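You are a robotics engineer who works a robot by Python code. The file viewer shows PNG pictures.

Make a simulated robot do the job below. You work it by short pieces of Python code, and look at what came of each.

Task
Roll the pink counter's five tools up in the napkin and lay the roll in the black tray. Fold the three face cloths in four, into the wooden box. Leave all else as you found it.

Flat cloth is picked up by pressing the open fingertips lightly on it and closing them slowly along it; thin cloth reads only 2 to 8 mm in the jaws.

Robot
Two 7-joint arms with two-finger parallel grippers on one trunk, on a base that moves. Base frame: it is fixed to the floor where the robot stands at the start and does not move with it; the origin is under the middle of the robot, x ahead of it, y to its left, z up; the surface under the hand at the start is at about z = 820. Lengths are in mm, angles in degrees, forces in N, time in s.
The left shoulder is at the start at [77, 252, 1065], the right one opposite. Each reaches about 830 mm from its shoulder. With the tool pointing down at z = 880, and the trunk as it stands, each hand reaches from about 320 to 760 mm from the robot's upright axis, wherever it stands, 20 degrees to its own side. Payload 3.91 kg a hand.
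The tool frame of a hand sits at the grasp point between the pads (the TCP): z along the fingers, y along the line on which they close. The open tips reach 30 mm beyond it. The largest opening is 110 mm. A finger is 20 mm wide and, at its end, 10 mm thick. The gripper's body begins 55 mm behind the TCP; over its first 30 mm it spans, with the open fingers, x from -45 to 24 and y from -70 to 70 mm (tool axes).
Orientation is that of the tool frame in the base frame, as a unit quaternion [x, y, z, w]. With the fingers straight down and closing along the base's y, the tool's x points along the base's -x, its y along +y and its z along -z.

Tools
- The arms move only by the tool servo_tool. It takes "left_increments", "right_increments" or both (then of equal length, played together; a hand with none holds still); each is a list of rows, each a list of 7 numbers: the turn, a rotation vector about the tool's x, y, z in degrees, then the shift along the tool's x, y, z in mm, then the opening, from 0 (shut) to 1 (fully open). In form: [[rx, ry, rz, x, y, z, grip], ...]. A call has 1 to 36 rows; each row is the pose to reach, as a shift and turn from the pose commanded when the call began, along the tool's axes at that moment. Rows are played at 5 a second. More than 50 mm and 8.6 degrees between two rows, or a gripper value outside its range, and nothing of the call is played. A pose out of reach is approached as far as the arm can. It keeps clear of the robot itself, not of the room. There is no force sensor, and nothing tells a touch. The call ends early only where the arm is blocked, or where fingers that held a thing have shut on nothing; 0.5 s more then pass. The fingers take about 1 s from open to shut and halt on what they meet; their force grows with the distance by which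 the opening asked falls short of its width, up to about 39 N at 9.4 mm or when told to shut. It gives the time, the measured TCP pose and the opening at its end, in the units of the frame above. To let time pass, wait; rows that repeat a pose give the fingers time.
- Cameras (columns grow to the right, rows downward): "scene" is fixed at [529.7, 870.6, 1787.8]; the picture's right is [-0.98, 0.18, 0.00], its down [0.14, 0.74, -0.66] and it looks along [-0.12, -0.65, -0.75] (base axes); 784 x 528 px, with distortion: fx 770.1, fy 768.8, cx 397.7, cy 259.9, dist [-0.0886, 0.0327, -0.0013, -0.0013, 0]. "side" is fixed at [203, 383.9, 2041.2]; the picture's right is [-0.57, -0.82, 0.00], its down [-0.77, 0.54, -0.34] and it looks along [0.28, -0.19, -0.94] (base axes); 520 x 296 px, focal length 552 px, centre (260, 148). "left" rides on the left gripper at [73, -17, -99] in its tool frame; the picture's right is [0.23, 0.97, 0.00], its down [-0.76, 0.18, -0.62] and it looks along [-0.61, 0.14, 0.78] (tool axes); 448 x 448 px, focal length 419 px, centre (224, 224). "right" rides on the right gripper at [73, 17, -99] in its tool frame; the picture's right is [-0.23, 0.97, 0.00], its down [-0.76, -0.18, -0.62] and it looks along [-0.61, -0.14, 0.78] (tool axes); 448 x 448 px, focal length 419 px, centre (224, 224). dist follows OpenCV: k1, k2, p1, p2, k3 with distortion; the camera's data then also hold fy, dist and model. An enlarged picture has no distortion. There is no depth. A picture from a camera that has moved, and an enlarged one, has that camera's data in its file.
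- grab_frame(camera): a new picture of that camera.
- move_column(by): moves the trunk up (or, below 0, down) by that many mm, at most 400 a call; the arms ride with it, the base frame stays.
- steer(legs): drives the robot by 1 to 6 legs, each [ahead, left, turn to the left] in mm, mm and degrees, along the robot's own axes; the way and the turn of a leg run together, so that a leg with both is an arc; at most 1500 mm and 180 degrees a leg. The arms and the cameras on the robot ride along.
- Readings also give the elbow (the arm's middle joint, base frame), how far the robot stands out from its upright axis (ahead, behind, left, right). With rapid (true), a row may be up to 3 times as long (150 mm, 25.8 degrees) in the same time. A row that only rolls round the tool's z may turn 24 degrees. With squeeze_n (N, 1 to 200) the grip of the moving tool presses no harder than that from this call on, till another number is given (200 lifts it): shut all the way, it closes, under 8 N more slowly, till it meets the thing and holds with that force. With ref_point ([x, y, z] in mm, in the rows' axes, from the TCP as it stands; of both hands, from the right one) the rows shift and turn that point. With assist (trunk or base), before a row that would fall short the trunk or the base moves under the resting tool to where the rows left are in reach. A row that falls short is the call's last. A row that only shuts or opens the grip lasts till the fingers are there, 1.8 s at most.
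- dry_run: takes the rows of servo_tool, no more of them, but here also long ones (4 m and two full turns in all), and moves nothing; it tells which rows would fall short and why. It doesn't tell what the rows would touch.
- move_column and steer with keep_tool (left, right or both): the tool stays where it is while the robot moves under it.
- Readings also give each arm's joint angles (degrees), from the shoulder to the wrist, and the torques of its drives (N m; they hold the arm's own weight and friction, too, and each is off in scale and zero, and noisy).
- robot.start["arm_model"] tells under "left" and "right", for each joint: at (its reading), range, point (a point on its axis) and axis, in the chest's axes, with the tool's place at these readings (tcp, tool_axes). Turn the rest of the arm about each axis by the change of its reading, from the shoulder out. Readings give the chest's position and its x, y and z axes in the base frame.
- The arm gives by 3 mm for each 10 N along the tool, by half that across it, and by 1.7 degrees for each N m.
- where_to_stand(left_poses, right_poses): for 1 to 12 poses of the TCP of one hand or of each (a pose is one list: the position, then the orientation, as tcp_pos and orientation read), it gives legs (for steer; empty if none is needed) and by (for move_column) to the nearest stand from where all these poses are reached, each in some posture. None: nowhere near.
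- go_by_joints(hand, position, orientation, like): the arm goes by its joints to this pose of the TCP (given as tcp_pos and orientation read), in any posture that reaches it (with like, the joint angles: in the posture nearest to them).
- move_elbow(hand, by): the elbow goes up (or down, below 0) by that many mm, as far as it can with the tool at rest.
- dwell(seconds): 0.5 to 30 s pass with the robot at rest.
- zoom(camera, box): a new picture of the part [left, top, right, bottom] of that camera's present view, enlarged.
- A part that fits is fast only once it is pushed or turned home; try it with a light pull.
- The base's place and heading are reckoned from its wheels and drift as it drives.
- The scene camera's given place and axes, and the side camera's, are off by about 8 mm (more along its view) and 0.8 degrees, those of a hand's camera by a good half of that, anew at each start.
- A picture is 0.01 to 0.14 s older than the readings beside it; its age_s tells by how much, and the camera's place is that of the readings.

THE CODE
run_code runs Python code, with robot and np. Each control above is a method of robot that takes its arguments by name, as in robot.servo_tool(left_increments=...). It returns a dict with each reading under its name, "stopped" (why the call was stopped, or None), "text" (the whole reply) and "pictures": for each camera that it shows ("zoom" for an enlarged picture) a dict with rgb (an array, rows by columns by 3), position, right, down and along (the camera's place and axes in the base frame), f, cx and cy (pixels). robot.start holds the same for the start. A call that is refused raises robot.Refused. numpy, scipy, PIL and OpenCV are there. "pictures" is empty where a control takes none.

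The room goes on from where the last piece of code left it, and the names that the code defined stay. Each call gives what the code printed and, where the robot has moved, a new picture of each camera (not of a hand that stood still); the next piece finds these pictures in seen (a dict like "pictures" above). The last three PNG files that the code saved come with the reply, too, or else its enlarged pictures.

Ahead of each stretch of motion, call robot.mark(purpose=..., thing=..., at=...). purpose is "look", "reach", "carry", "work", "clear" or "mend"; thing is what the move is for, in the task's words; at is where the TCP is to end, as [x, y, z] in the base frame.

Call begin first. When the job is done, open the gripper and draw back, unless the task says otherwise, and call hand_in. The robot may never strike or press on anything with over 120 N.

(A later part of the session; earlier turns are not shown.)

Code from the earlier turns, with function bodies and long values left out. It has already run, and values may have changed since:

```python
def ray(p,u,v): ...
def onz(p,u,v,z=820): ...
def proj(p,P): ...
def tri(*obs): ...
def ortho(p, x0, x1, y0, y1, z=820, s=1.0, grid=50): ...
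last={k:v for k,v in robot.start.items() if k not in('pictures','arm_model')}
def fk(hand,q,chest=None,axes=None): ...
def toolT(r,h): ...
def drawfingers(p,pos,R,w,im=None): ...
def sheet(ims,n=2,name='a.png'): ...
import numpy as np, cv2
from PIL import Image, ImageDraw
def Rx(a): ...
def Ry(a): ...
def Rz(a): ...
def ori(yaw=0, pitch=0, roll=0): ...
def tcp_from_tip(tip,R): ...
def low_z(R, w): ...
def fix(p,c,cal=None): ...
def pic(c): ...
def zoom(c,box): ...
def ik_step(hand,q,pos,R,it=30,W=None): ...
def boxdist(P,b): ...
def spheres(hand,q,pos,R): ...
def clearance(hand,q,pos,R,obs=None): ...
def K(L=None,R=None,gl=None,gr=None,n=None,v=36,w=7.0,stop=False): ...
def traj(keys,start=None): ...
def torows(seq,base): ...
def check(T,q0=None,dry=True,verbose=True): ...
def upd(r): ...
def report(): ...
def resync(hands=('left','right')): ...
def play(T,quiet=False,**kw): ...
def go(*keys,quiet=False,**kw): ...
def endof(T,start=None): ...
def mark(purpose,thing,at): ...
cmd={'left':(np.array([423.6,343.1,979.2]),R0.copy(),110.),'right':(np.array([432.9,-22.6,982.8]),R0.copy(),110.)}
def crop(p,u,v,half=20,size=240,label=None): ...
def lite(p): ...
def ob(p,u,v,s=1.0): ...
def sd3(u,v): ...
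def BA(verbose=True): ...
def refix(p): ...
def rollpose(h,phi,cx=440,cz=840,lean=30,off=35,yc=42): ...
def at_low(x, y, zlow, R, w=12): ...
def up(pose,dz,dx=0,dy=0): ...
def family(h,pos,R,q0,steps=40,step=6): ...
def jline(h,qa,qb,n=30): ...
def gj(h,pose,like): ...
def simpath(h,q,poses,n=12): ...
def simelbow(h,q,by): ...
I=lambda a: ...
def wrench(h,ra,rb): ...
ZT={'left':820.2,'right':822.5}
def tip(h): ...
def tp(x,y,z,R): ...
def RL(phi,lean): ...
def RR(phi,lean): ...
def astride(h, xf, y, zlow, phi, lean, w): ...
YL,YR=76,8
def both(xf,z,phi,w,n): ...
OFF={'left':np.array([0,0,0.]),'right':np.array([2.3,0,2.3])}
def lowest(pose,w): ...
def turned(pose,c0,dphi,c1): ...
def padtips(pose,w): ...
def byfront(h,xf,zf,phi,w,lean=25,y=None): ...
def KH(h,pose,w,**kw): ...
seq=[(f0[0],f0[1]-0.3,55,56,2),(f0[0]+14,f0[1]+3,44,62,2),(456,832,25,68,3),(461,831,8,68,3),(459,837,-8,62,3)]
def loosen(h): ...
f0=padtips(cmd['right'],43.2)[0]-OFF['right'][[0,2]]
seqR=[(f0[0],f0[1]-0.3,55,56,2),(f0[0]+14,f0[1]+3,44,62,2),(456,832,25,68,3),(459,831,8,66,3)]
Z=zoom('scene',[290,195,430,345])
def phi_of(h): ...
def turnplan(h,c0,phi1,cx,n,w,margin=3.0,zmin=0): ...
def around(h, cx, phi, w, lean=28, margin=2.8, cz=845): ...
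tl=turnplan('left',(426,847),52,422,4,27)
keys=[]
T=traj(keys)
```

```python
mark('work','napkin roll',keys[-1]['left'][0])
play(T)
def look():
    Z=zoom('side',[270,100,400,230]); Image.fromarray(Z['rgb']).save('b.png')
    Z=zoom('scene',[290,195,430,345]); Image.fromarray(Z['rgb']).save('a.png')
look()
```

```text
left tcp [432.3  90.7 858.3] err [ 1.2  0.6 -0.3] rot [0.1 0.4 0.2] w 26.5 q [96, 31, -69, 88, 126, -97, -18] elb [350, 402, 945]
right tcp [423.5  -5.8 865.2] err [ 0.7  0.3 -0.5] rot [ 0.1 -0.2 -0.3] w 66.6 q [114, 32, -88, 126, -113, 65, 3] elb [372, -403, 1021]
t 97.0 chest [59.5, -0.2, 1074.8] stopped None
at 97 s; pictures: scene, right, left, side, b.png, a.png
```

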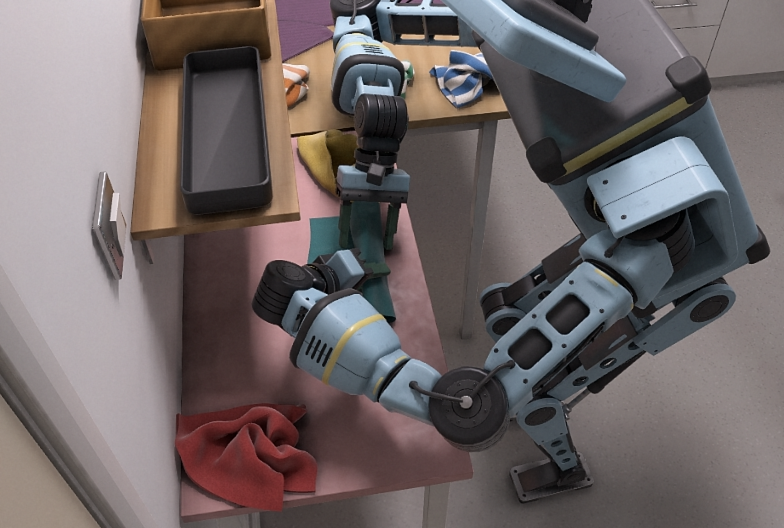

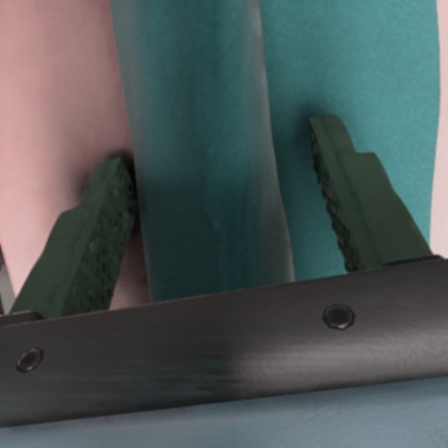

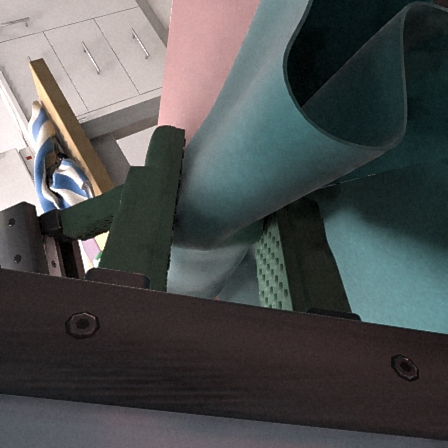

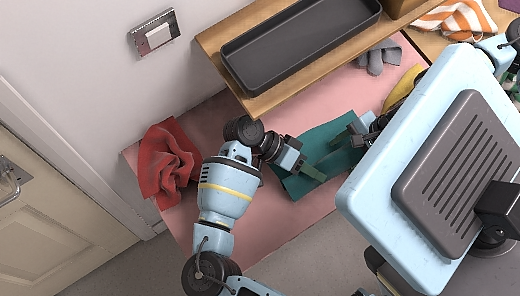

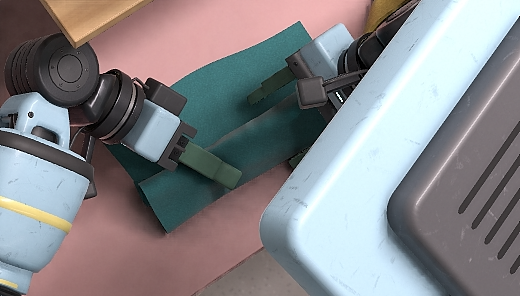

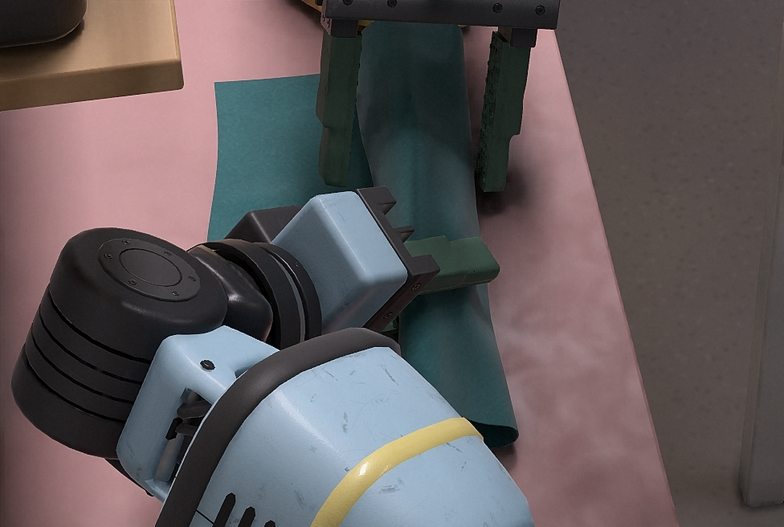

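```python
def takeover(h,dx,w0=48,sq=7):
    o='left' if h=='right' else 'right'
    go(KH(h,up(cmd[h],0,dx),w0,n=4),KH(h,None,0,n=1),K(n=1),squeeze_n=sq)
def swingback(o,cx,dw=12,last_phi=10,wopen=68):
    loosen(o); w=cmd[o][2]; ph=phi_of(o); f0=padtips(cmd[o],w)[0]-OFF[o][[0,2]]
    sq=[(f0[0],f0[1]-0.3,ph,w+dw,2,28),(f0[0]+18,f0[1]+6,ph-9,min(wopen,w+dw+14),2,29),(cx+31,833,25,wopen,3,31),(cx+35,831,last_phi,wopen,2,29)]
    keys=[]
    for xf,zf,phi,ww,n,ln in sq:
        ps=byfront(o,xf,zf,phi,ww,lean=ln); dz=max(0,ZT[o]+2.8-lowest(ps,ww)); ps=up(ps,dz); keys.append(KH(o,ps,ww,n=n))
        print(phi,padtips(ps,ww))
    return keys
mark('work','napkin roll',cmd['right'][0])
takeover('right',-4)
print(padtips(cmd['left'],26.5),padtips(cmd['right'],last['right_gripper_width']))
T=traj(swingback('left',423,dw=18)); check(T,dry=False)
play(T); look()
```

```text
left tcp [432.   90.9 857.9] err [ 0.9  0.8 -0.7] rot [ 0.1  0.4 -0. ] w 25.5 q [96, 31, -69, 87, 126, -97, -18] elb [350, 401, 944]
right tcp [419.9  -6.3 865.6] err [ 1.1 -0.2 -0.1] rot [ 0.  -0.2 -0.4] w 34.7 q [114, 32, -88, 127, -114, 65, 4] elb [371, -403, 1020]
t 100.2 chest [59.5, -0.1, 1074.8] stopped None
(array([418.4, 831.8]), array([402.1, 852.7])) (array([442. , 844.2]), array([408.4, 835.8]))
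52.0 (array([418.1, 831.9]), array([391.3, 866.2]))
43.0 (array([436.1, 838.2]), array([394. , 877.4]))
25 (array([454., 833.]), array([392.4, 861.7]))
10 (array([458., 831.]), array([391. , 842.8]))
left 10 rows; ikerr 0.1 q [99, 42, -69, 116, 95, -78, -18] elbow [324, 455, 969] {'shelf': (21, 'wrist', 6), 'counter': (9, 'body', 0), 'tray': (57, 'wrist', 4)}
left tcp [429.7  90.7 862.6] err [ 0.6  0.2 -0.1] rot [0.1 0.2 0.4] w 67.7 q [99, 42, -68, 116, 95, -78, -18] elb [324, 455, 968]
right tcp [418.7  -6.  866.4] err [-0.1  0.1  0.7] rot [ 0.1 -0.2 -0.1] w 24.5 q [114, 32, -88, 127, -114, 65, 4] elb [371, -404, 1020]
t 102.7 chest [59.4, -0.1, 1074.7] stopped None
at 103 s; pictures: scene, right, left, side, b.png, a.png
```

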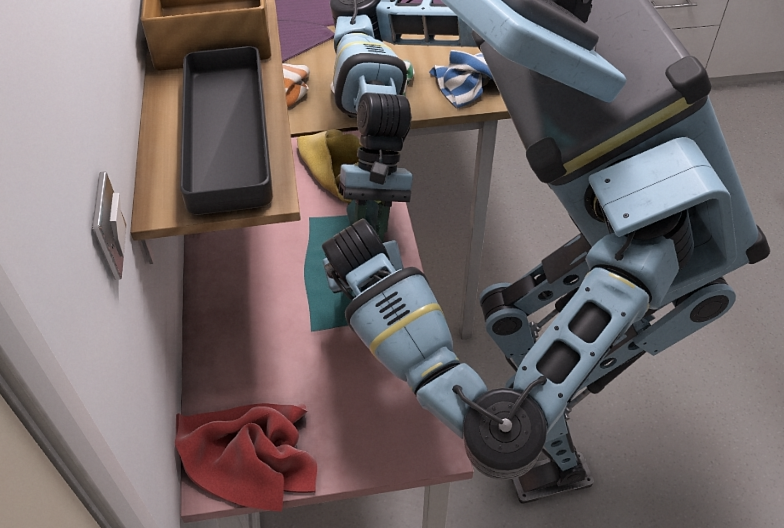

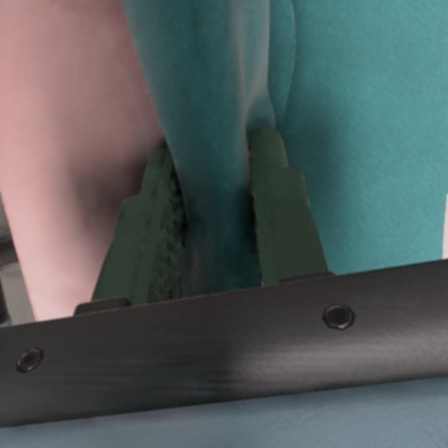

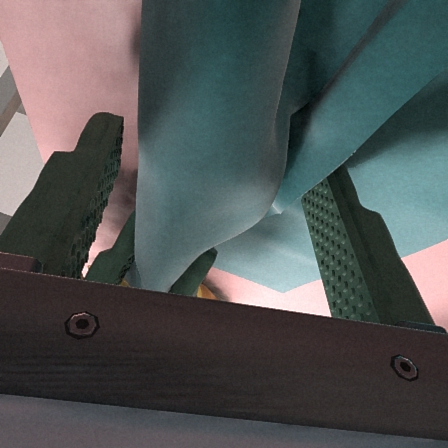

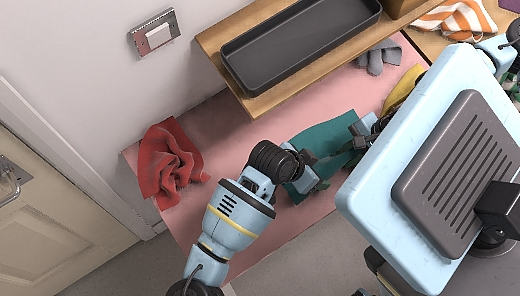

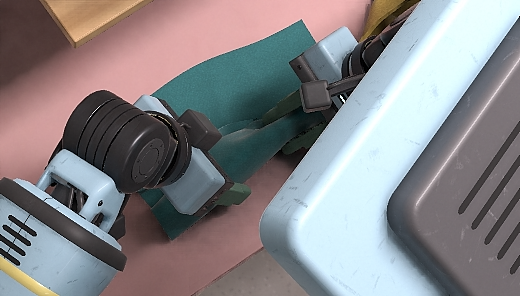

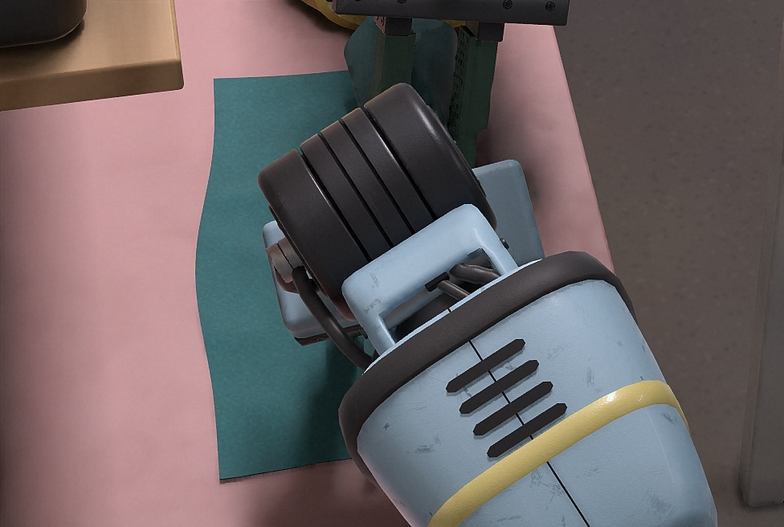

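```python
def big(p,s=2,gamma=0.7):
    a=(255*(p['rgb']/255.)**gamma).astype(np.uint8); im=Image.fromarray(a); return im.resize((int(im.size[0]*s),int(im.size[1]*s)),Image.BICUBIC)
sheet([big(zoom('left',[70,0,390,320]),1.6),big(zoom('right',[60,0,380,320]),1.6)],2,'a.png')
big(zoom('side',[300,125,385,210]),2.5).save('b.png')
```

```text
at 103 s; pictures: a.png, b.png
```

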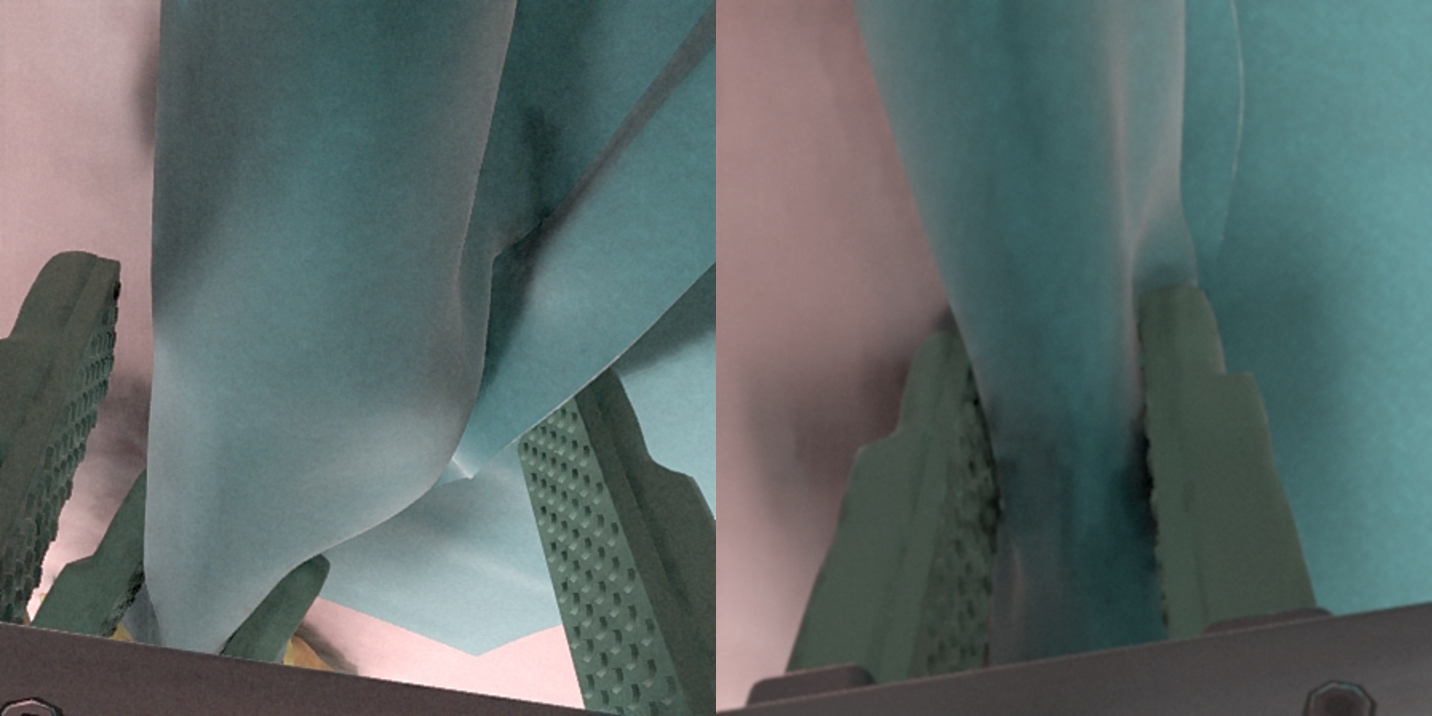

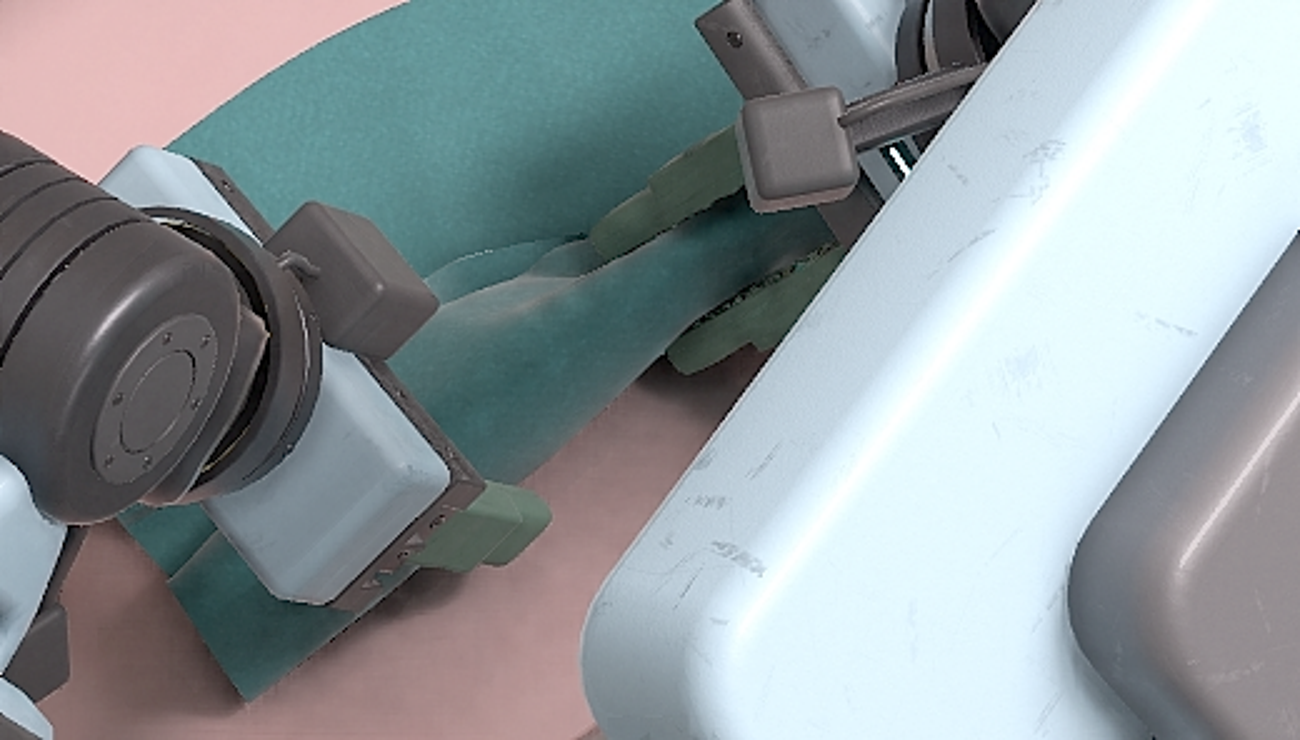

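```python
pl,dep=around('left',424.5,0,68,lean=24,margin=2.6)
pl2=up(pl,0,-2.5)
mark('work','napkin roll',pl[0])
go(K(L=pl,n=2,stop=True),K(L=pl2,gl=44,n=5),K(gl=0,n=1),K(n=1),squeeze_n=7)
loosen('right')
pr,dep=around('right',422,0,54,lean=24,margin=2.6)
go(K(gr=50,R=up(cmd['right'],3),n=3),K(R=pr,gr=54,n=3,stop=True))
look()
```

```text
left tcp [422.3  88.6 853.9] err [ 0.3  0.4 -0.5] rot [ 0.1  0.1 -0. ] w 28.6 q [101, 42, -72, 123, 84, -78, -13] elb [327, 454, 976]
right tcp [419.4  -6.2 867. ] err [ 0.6 -0.1  1.3] rot [ 0.2 -0.4 -0.5] w 24.5 q [113, 32, -88, 127, -114, 65, 4] elb [371, -404, 1021]
t 107.2 chest [59.2, -0.1, 1075.3] stopped None
left tcp [422.5  88.6 853.6] err [ 0.5  0.4 -0.8] rot [0.2 0.1 0.1] w 28.2 q [101, 42, -72, 123, 84, -78, -13] elb [327, 454, 976]
right tcp [424.5  -3.5 856.3] err [ 0.2  0.7 -0.4] rot [-0.  -0.3 -0.1] w 52.7 q [114, 29, -88, 116, -96, 68, -3] elb [380, -386, 1024]
t 108.8 chest [59.4, -0.1, 1075.2] stopped None
at 109 s; pictures: scene, right, left, side, b.png, a.png
```

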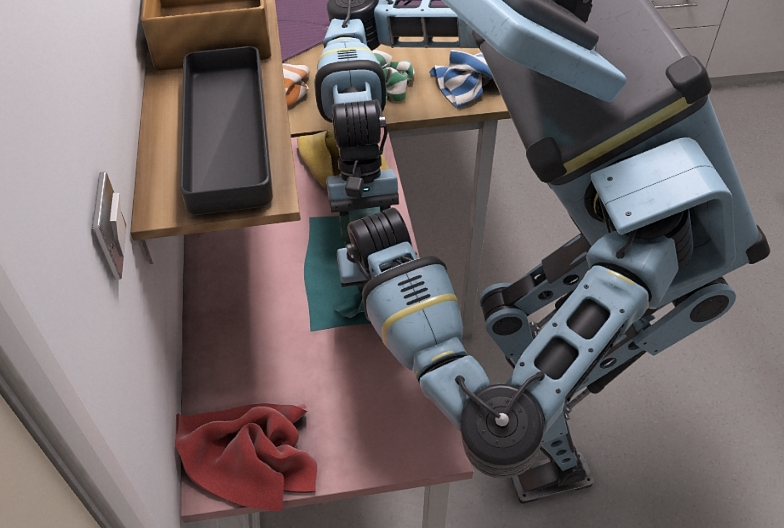

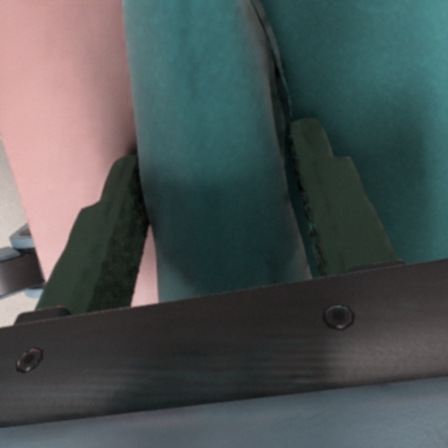

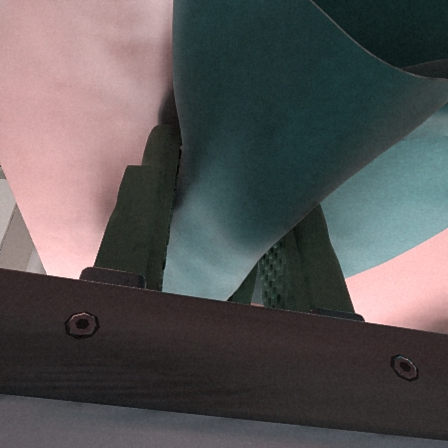

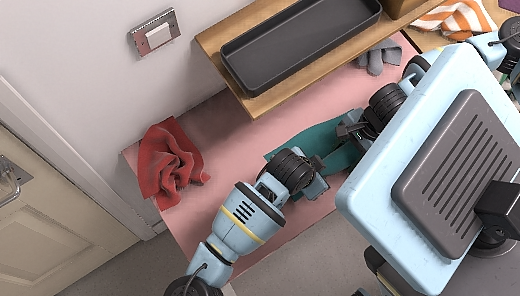

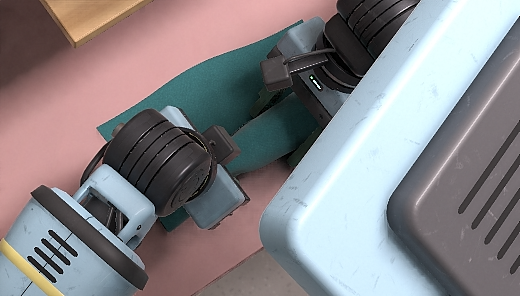

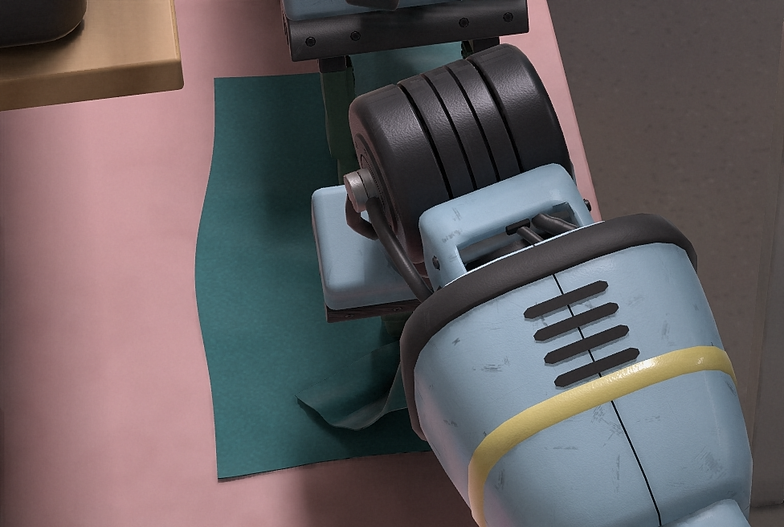

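```python
go(K(R=up(cmd['right'],0,0),gr=32,n=5),K(gr=0,n=1),K(n=1),squeeze_n=8)
w=max(last['left_gripper_width'],last['right_gripper_width'])
G0={h:(cmd[h][0].copy(),cmd[h][1].copy()) for h in('left','right')}
keys=[]
for dphi,cx,n in((14,421,2),(28,420,2),(42,422,2),(57,428,3)):
    ps={h:turned(G0[h],(422+OFF[h][0],843+OFF[h][2]),dphi,(cx+OFF[h][0],843+OFF[h][2])) for h in G0}
    dz=max(ZT[h]+3.0-lowest(ps[h],w) for h in ps); print(dphi,843+dz)
    keys.append(K(L=up(ps['left'],dz),R=up(ps['right'],dz),n=n))
T=traj(keys); check(T,dry=False); play(T); look()
```

```text
left tcp [422.1  88.5 853.4] err [ 0.1  0.3 -1. ] rot [ 0.2  0.3 -0.2] w 28.2 q [101, 42, -72, 123, 84, -78, -13] elb [327, 454, 976]
right tcp [425.3  -4.  857.1] err [1.  0.2 0.4] rot [-0.  -0.2 -0.4] w 27.5 q [114, 29, -88, 116, -96, 68, -2] elb [380, -387, 1024]
t 111.0 chest [59.5, -0.1, 1075.2] stopped None
14 847.775831882532
28 850.8242828598381
42 852.2316153181486
57 858.2978097900824
left 9 rows; ikerr 0.0 q [99, 28, -72, 81, 129, -102, -18] elbow [363, 382, 953] {'shelf': (23, 'wrist', 2), 'counter': (8, 'body', 8), 'tray': (58, 'wrist', 4)}
right 9 rows; ikerr 0.0 q [105, 17, -81, 74, -46, 95, -19] elbow [391, -321, 975] {'shelf': (20, 'wrist', 2), 'counter': (10, 'body', 8), 'tray': (54, 'wrist', 4), 'box': (47, 'fore', 3)}
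left tcp [438.1  88.5 864. ] err [ 0.5  0.3 -0.5] rot [0.1 0.3 0.2] w 15.6 q [98, 28, -70, 81, 128, -103, -17] elb [362, 381, 948]
right tcp [440.3  -3.7 866.7] err [ 0.4  0.5 -0.1] rot [-0.  -0.4 -0.1] w 15.3 q [105, 17, -80, 74, -48, 95, -18] elb [390, -320, 971]
t 113.4 chest [59.7, -0.0, 1075.7] stopped None
at 114 s; pictures: scene, right, left, side, b.png, a.png
```

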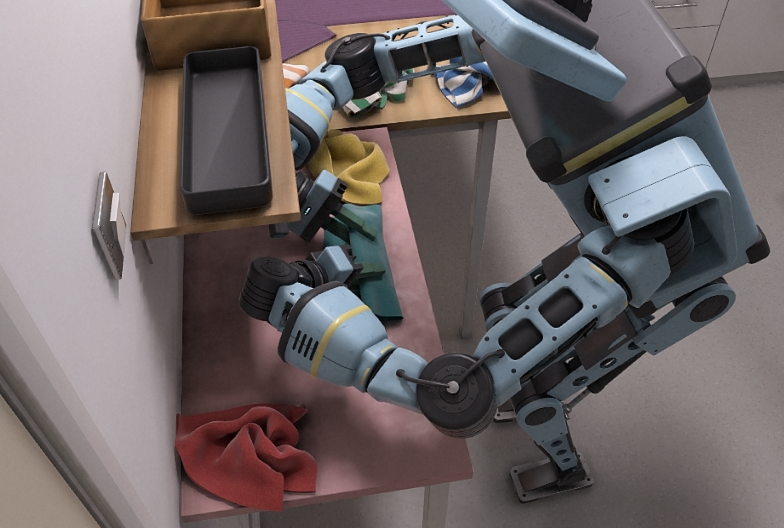

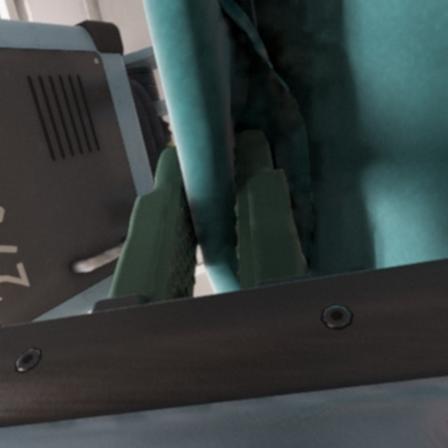

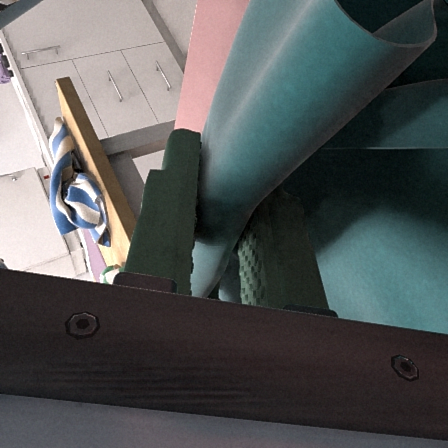

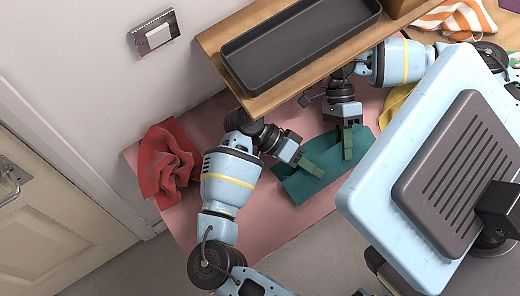

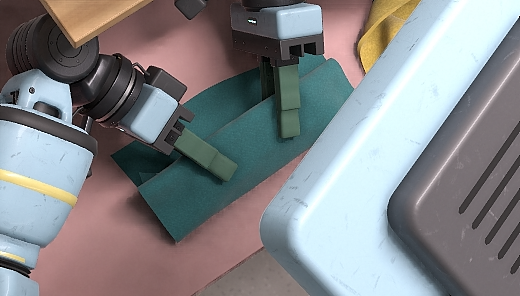

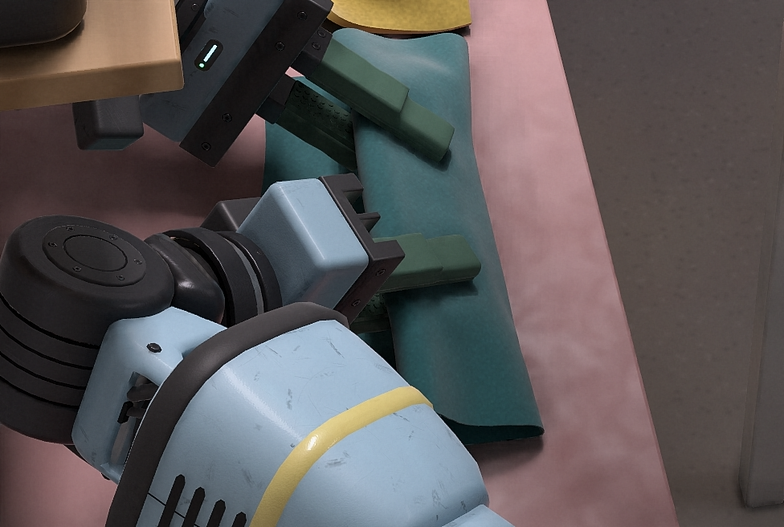

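```python
Z=zoom('side',[270,100,400,230]); ortho(Z,350,540,-110,190,z=823,s=3.5,grid=10).save('b.png')
sheet([big(pic('left'),1.5),big(pic('right'),1.5)],2,'a.png')
print(padtips(cmd['left'],15.5),padtips(cmd['right'],15.5))
```

```text
(array([418.8, 843.1]), array([410.4, 856.1])) (array([421.1, 845.4]), array([412.7, 858.4]))
at 118 s; pictures: b.png, a.png
```

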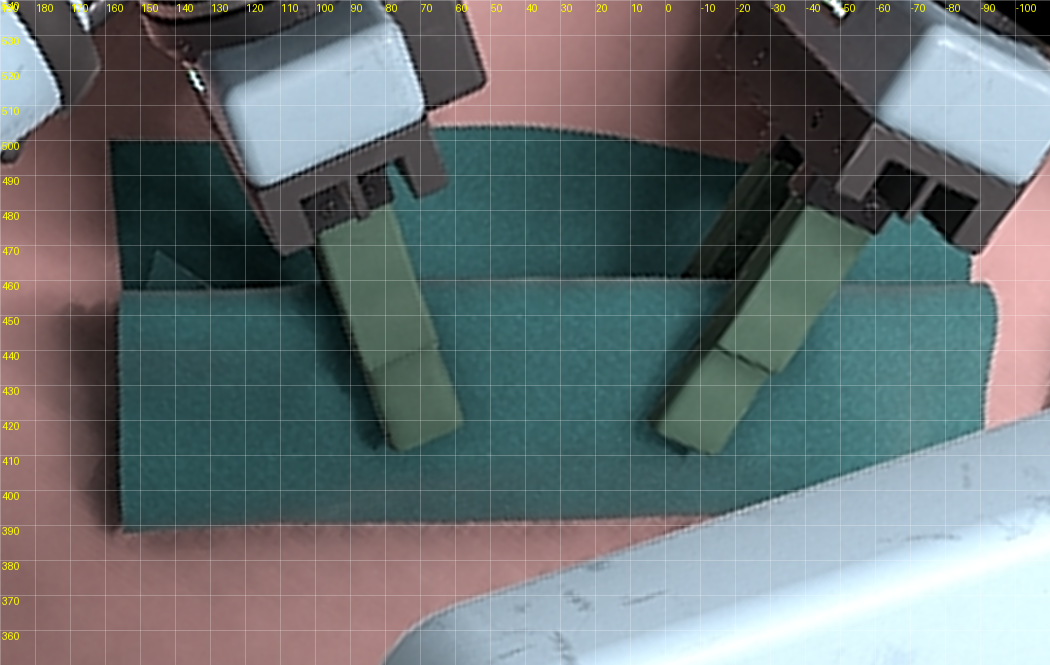

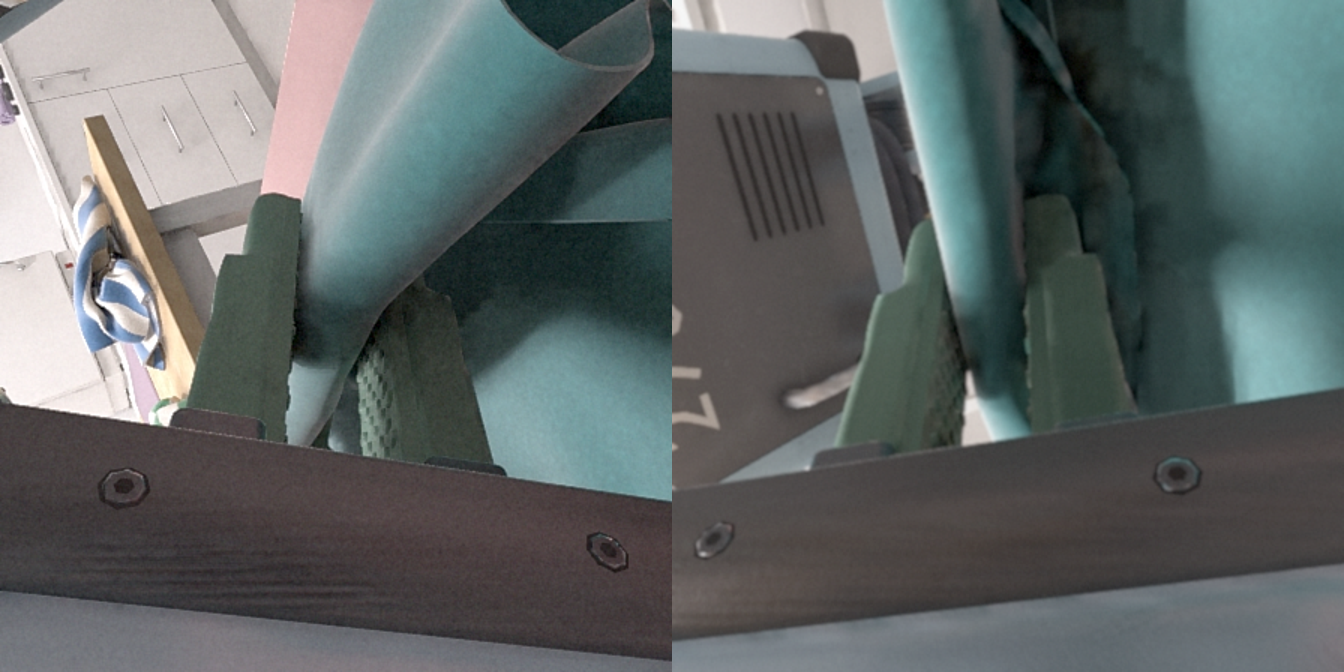

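```python
def mid(h,x,z,phi,lean=24,y=None):
    R=(RL if h=='left' else RR)(phi,lean); y={'left':YL,'right':YR}[h] if y is None else y
    return (np.array([x,y,z])+OFF[h]-30*R[:,2],R)
def KB(x,z,phi,lean=24,g=None,n=2,yl=None,yr=None,**kw): return K(L=mid('left',x,z,phi,lean,yl),R=mid('right',x,z,phi,lean,yr),gl=g,gr=g,n=n,**kw)
mark('mend','napkin roll',mid('left',406,846,-5)[0])
T=traj([KB(412,849,38,n=3),KB(408,848,15,n=3),KB(405,846,-6,n=3)]); check(T,dry=False); play(T); look()
```

```text
left 10 rows; ikerr 0.0 q [102, 44, -72, 131, 78, -78, -7] elbow [324, 462, 985] {'shelf': (12, 'wrist', 4), 'counter': (16, 'body', 0), 'tray': (49, 'wrist', 3)}
right 10 rows; ikerr 0.1 q [117, 30, -88, 124, -102, 68, 4] elbow [380, -390, 1040] {'shelf': (9, 'wrist', 4), 'counter': (18, 'body', 0), 'tray': (44, 'wrist', 3), 'box': (41, 'fore', 3)}
left tcp [402.6  88.1 872.5] err [ 0.5 -0.1 -0.8] rot [ 0.1  0.3 -0.1] w 15.6 q [102, 44, -72, 131, 79, -78, -7] elb [324, 462, 987]
right tcp [406.   -3.4 876.2] err [1.6 0.8 0.6] rot [ 0.2 -0.4 -0.3] w 15.3 q [118, 30, -89, 124, -102, 68, 5] elb [380, -390, 1043]
t 120.2 chest [59.9, -0.1, 1076.1] stopped None
at 120 s; pictures: scene, right, left, side, b.png, a.png
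```

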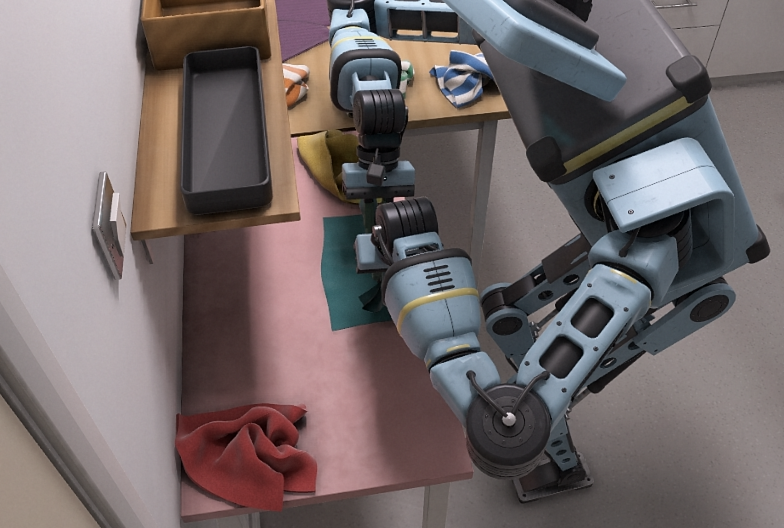

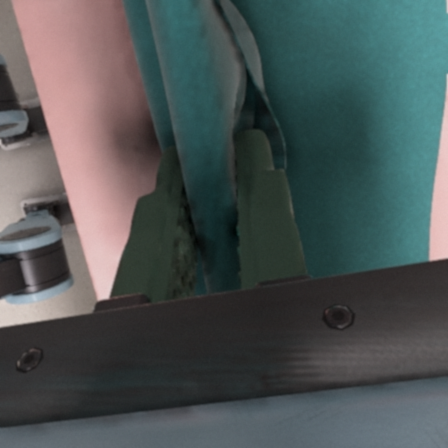

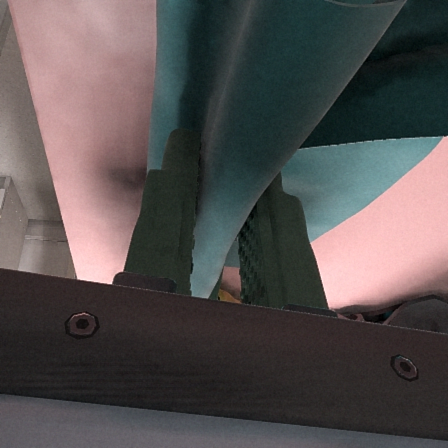

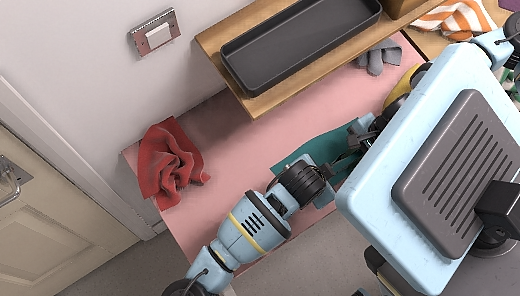

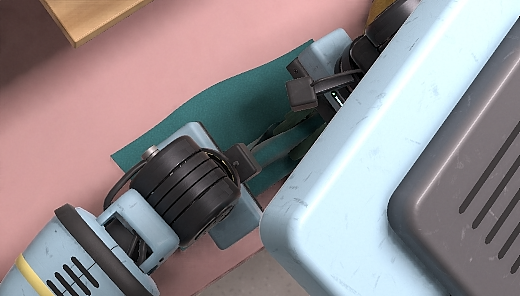

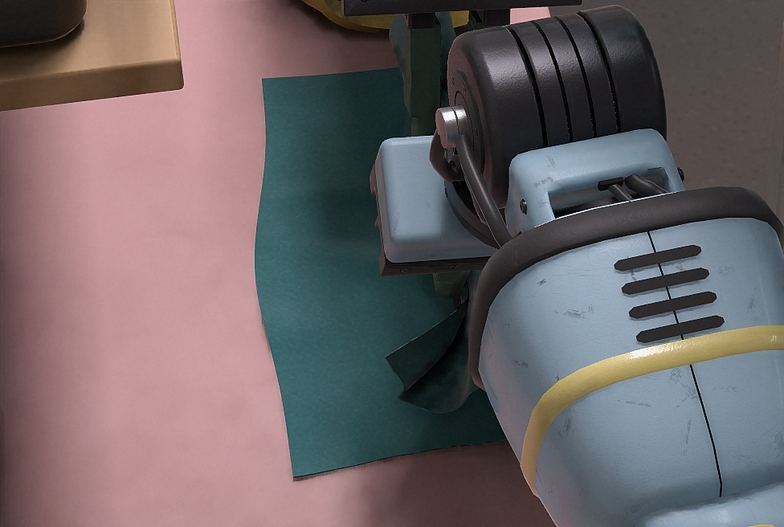

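```python
loosen('left'); loosen('right')
T=traj([KB(405,844,-6,g=19,n=1),KB(405,842,-6,g=30,n=3),KB(405,842,-6,g=46,n=3),KB(404,872,-8,28,g=46,n=3,yl=YL+22,yr=YR-22),KB(425,885,-8,30,g=40,n=3,yl=150,yr=-62)])
check(T,dry=False); play(T); look()
```

```text
left 13 rows; ikerr 0.1 q [101, 60, -65, 131, 92, -71, -24] elbow [258, 527, 1011] {}
right 13 rows; ikerr 0.1 q [118, 46, -84, 128, -93, 64, -9] elbow [329, -471, 1052] {}
left tcp [422.4 165.2 910.5] err [ 1.   0.2 -0.2] rot [0.4 0.  0.3] w 39.4 q [102, 60, -65, 131, 91, -72, -24] elb [259, 527, 1011]
right tcp [424.  -76.2 912.9] err [ 0.3  0.8 -0.1] rot [ 0.2 -0.2 -0. ] w 40.5 q [118, 46, -84, 128, -93, 63, -9] elb [328, -471, 1052]
t 123.5 chest [59.8, -0.1, 1075.3] stopped None
at 123 s; pictures: scene, right, left, side, b.png, a.png
```

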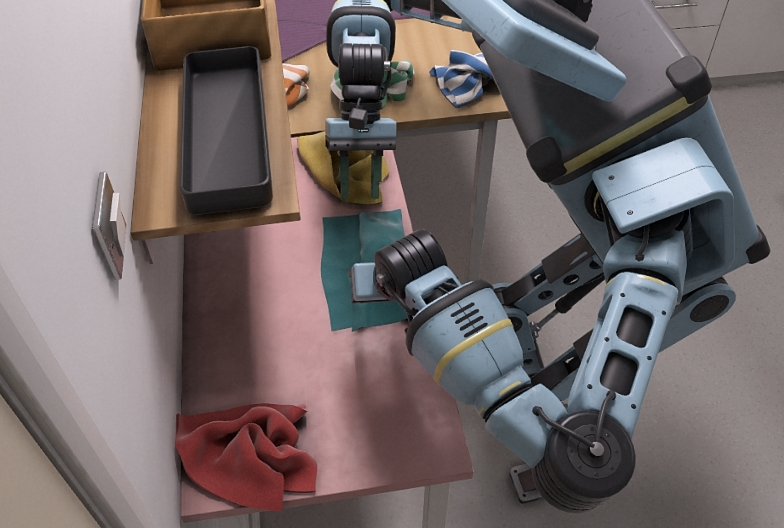

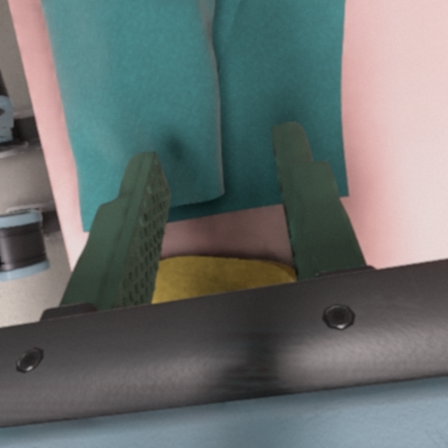

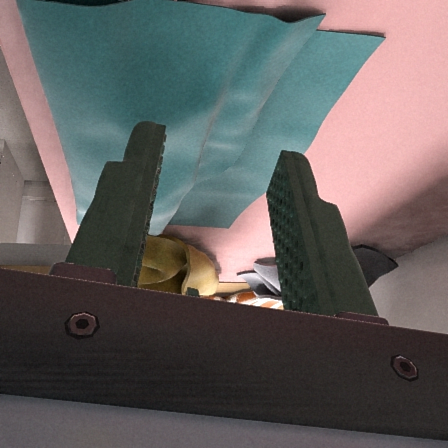

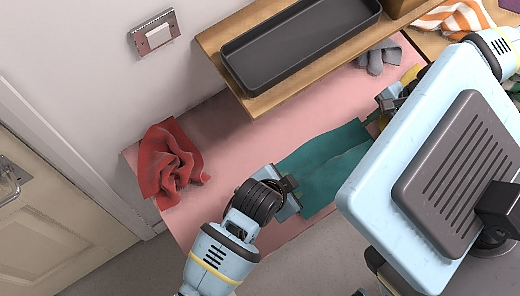

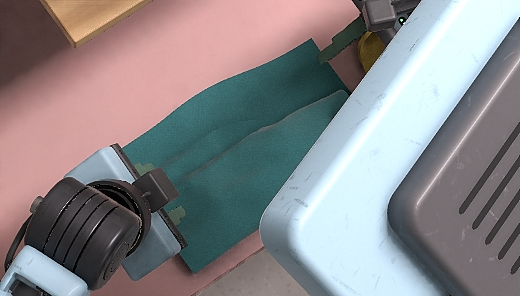

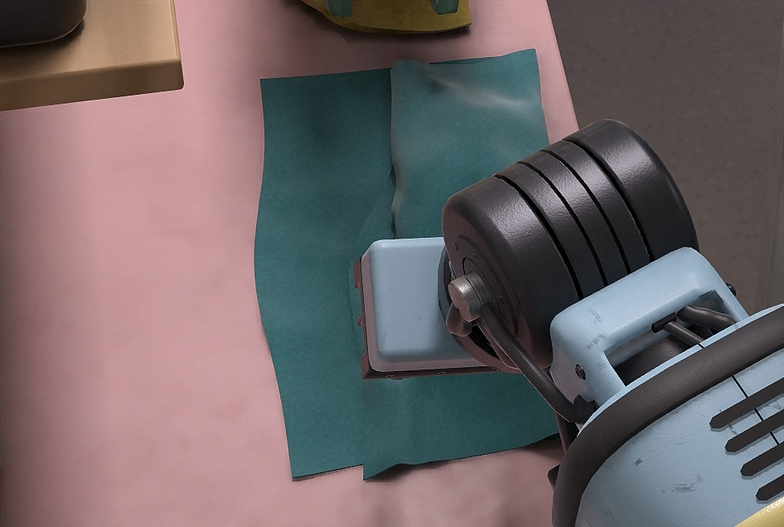

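```python
Z=zoom('side',[270,100,400,230]); Zs=zoom('scene',[290,195,430,345])
def bright(im,g=0.7): return Image.fromarray((255*(np.array(im)/255.)**g).astype(np.uint8))
sheet([bright(ortho(Z,330,520,-110,190,z=826,s=3,grid=20)),bright(ortho(Zs,330,520,-110,190,z=826,s=3,grid=20)),bright(ortho(pic('left'),330,520,-110,190,z=826,s=3,grid=20)),bright(ortho(pic('right'),330,520,-110,190,z=828,s=3,grid=20))],2,'a.png')
big(zoom('left',[0,0,400,260]),2.5).save('b.png')
```

```text
at 123 s; pictures: a.png, b.png
```

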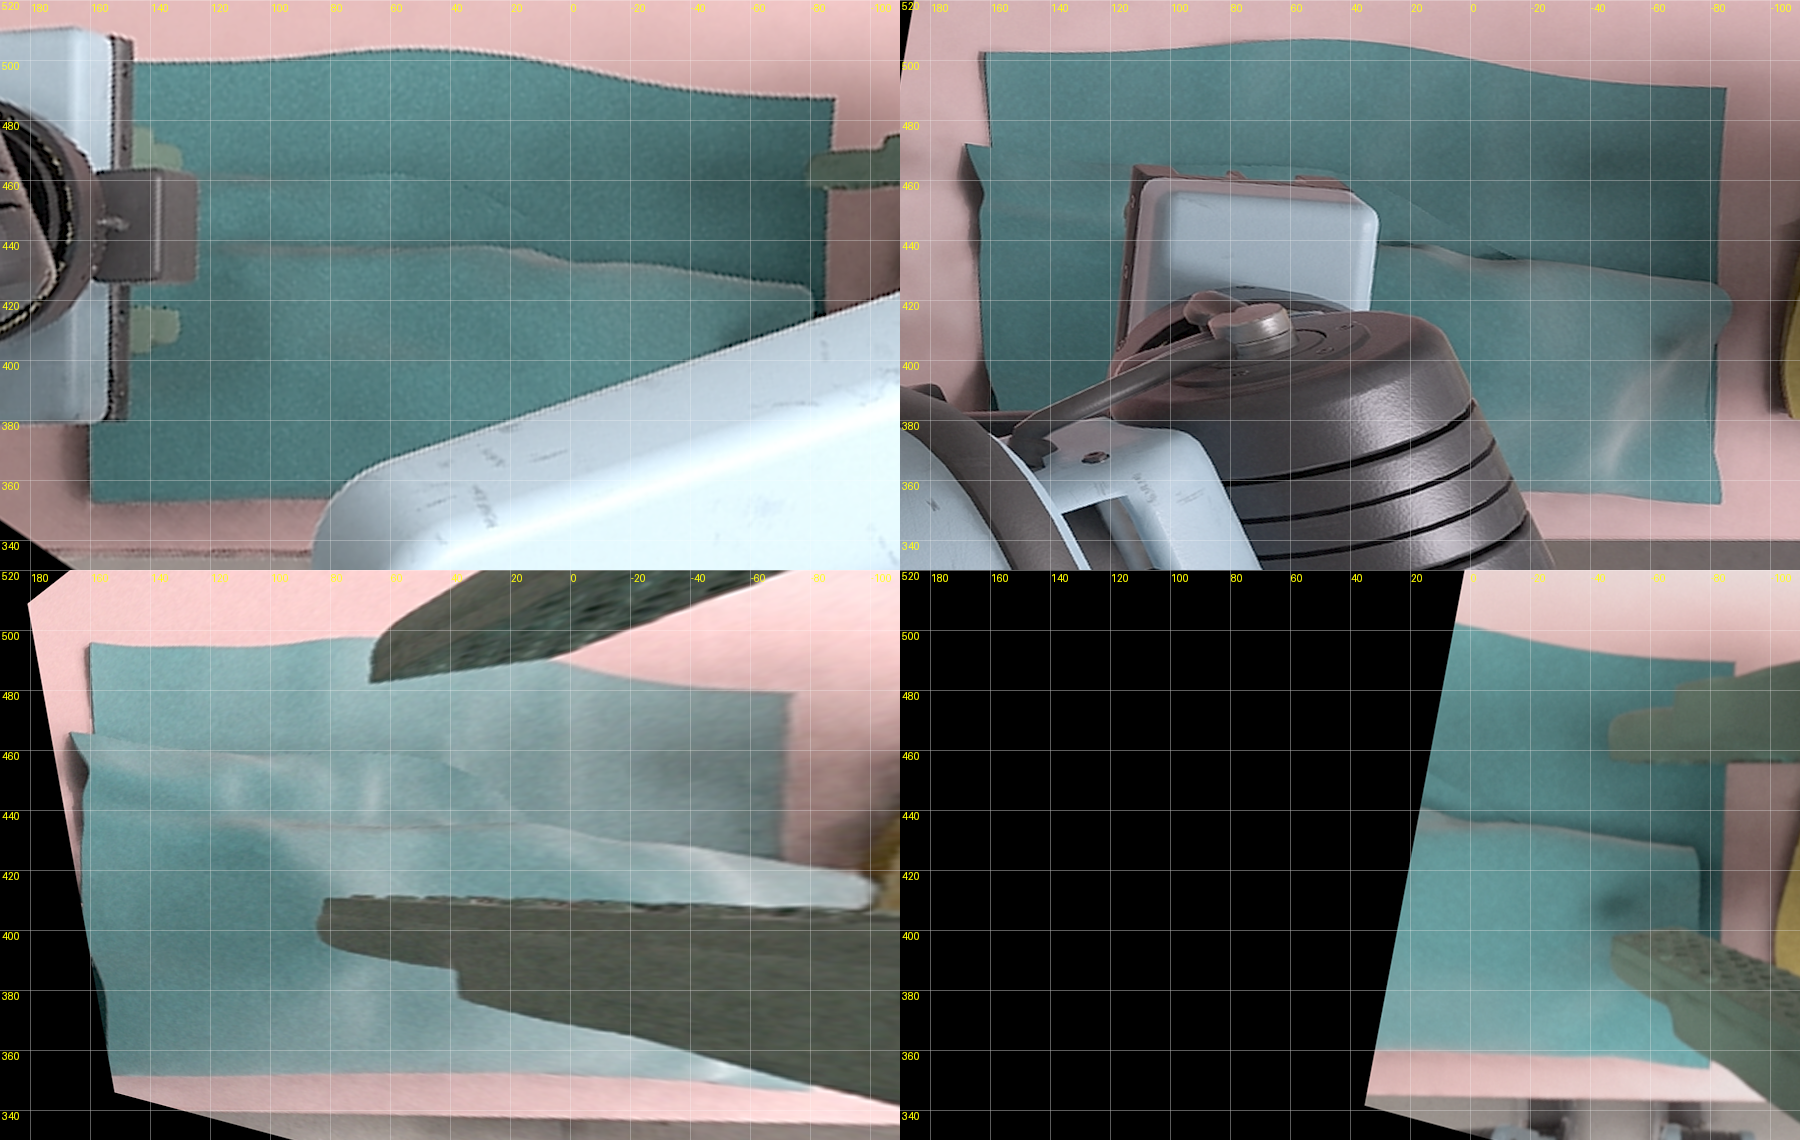

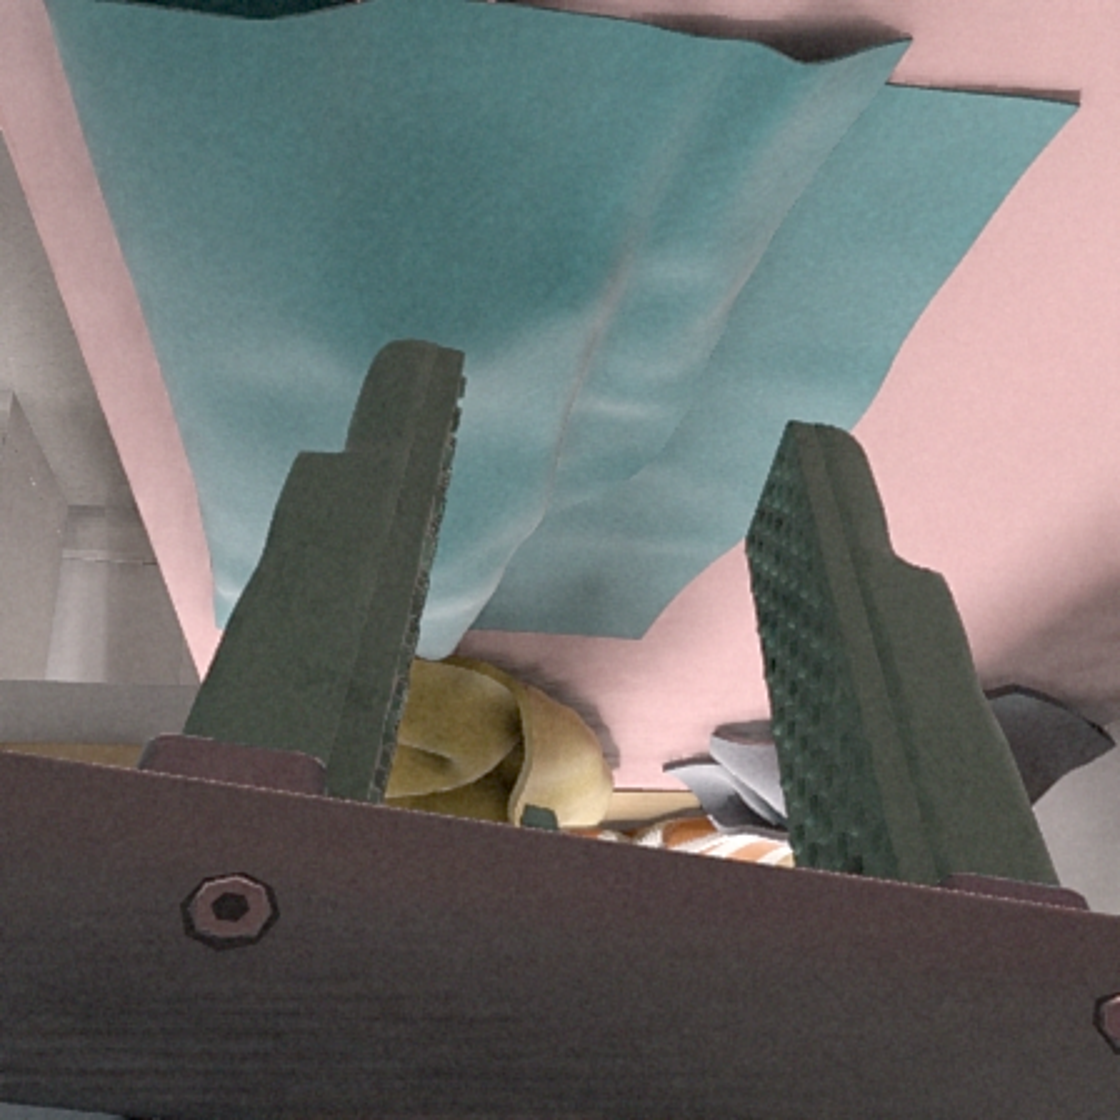

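```python
def cage(h,xr,w,zlow,lean=22,phi=0,y=None):
    R=(RL if h=='left' else RR)(phi,lean); y={'left':YL,'right':YR}[h] if y is None else y
    f=R@np.array([0,-w/2,30.]); p=np.array([xr,y,0])+OFF[h]-f; p[2]=zlow+OFF[h][2]-low_z(R,w); return (p,R)
def KC(xr,w,zlow,n,yl=None,yr=None,**kw): return K(L=cage('left',xr,w,zlow,y=yl),R=cage('right',xr,w,zlow,y=yr),gl=w,gr=w,n=n,**kw)
mark('mend','tools in the napkin',cage('left',350,46,824)[0])
T=traj([KC(346,98,852,5),KC(347,98,824.0,3,stop=True)]); check(T,dry=False); play(T,quiet=True)
T=traj([KC(349,76,824,5),KC(351,64,824.5,3),KC(352,46,825,5,stop=True),K(n=2)]); check(T,dry=False); play(T,squeeze_n=8); look()
```

```text
left 8 rows; ikerr 0.2 q [102, 42, -74, 128, 82, -79, -7] elbow [328, 455, 982] {}
right 8 rows; ikerr 0.2 q [117, 28, -90, 121, -96, 68, 3] elbow [383, -383, 1037] {}
left 15 rows; ikerr 0.0 q [102, 43, -75, 132, 81, -79, -4] elbow [326, 459, 982] {}
right 15 rows; ikerr 0.0 q [117, 28, -90, 125, -98, 68, 7] elbow [383, -383, 1037] {}
left tcp [376.1  87.3 855.6] err [ 1.1  0.1 -1. ] rot [-0.   0.1  0.3] w 44.9 q [102, 43, -75, 132, 81, -79, -4] elb [325, 459, 981]
right tcp [377.4  -2.5 858.6] err [ 0.1  0.7 -0.3] rot [ 0.1 -0.4 -0.1] w 46.2 q [117, 28, -90, 125, -99, 68, 7] elb [383, -383, 1035]
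t 133.7 chest [59.6, 0.1, 1075.1] stopped None
at 134 s; pictures: scene, right, left, side, b.png, a.png
```

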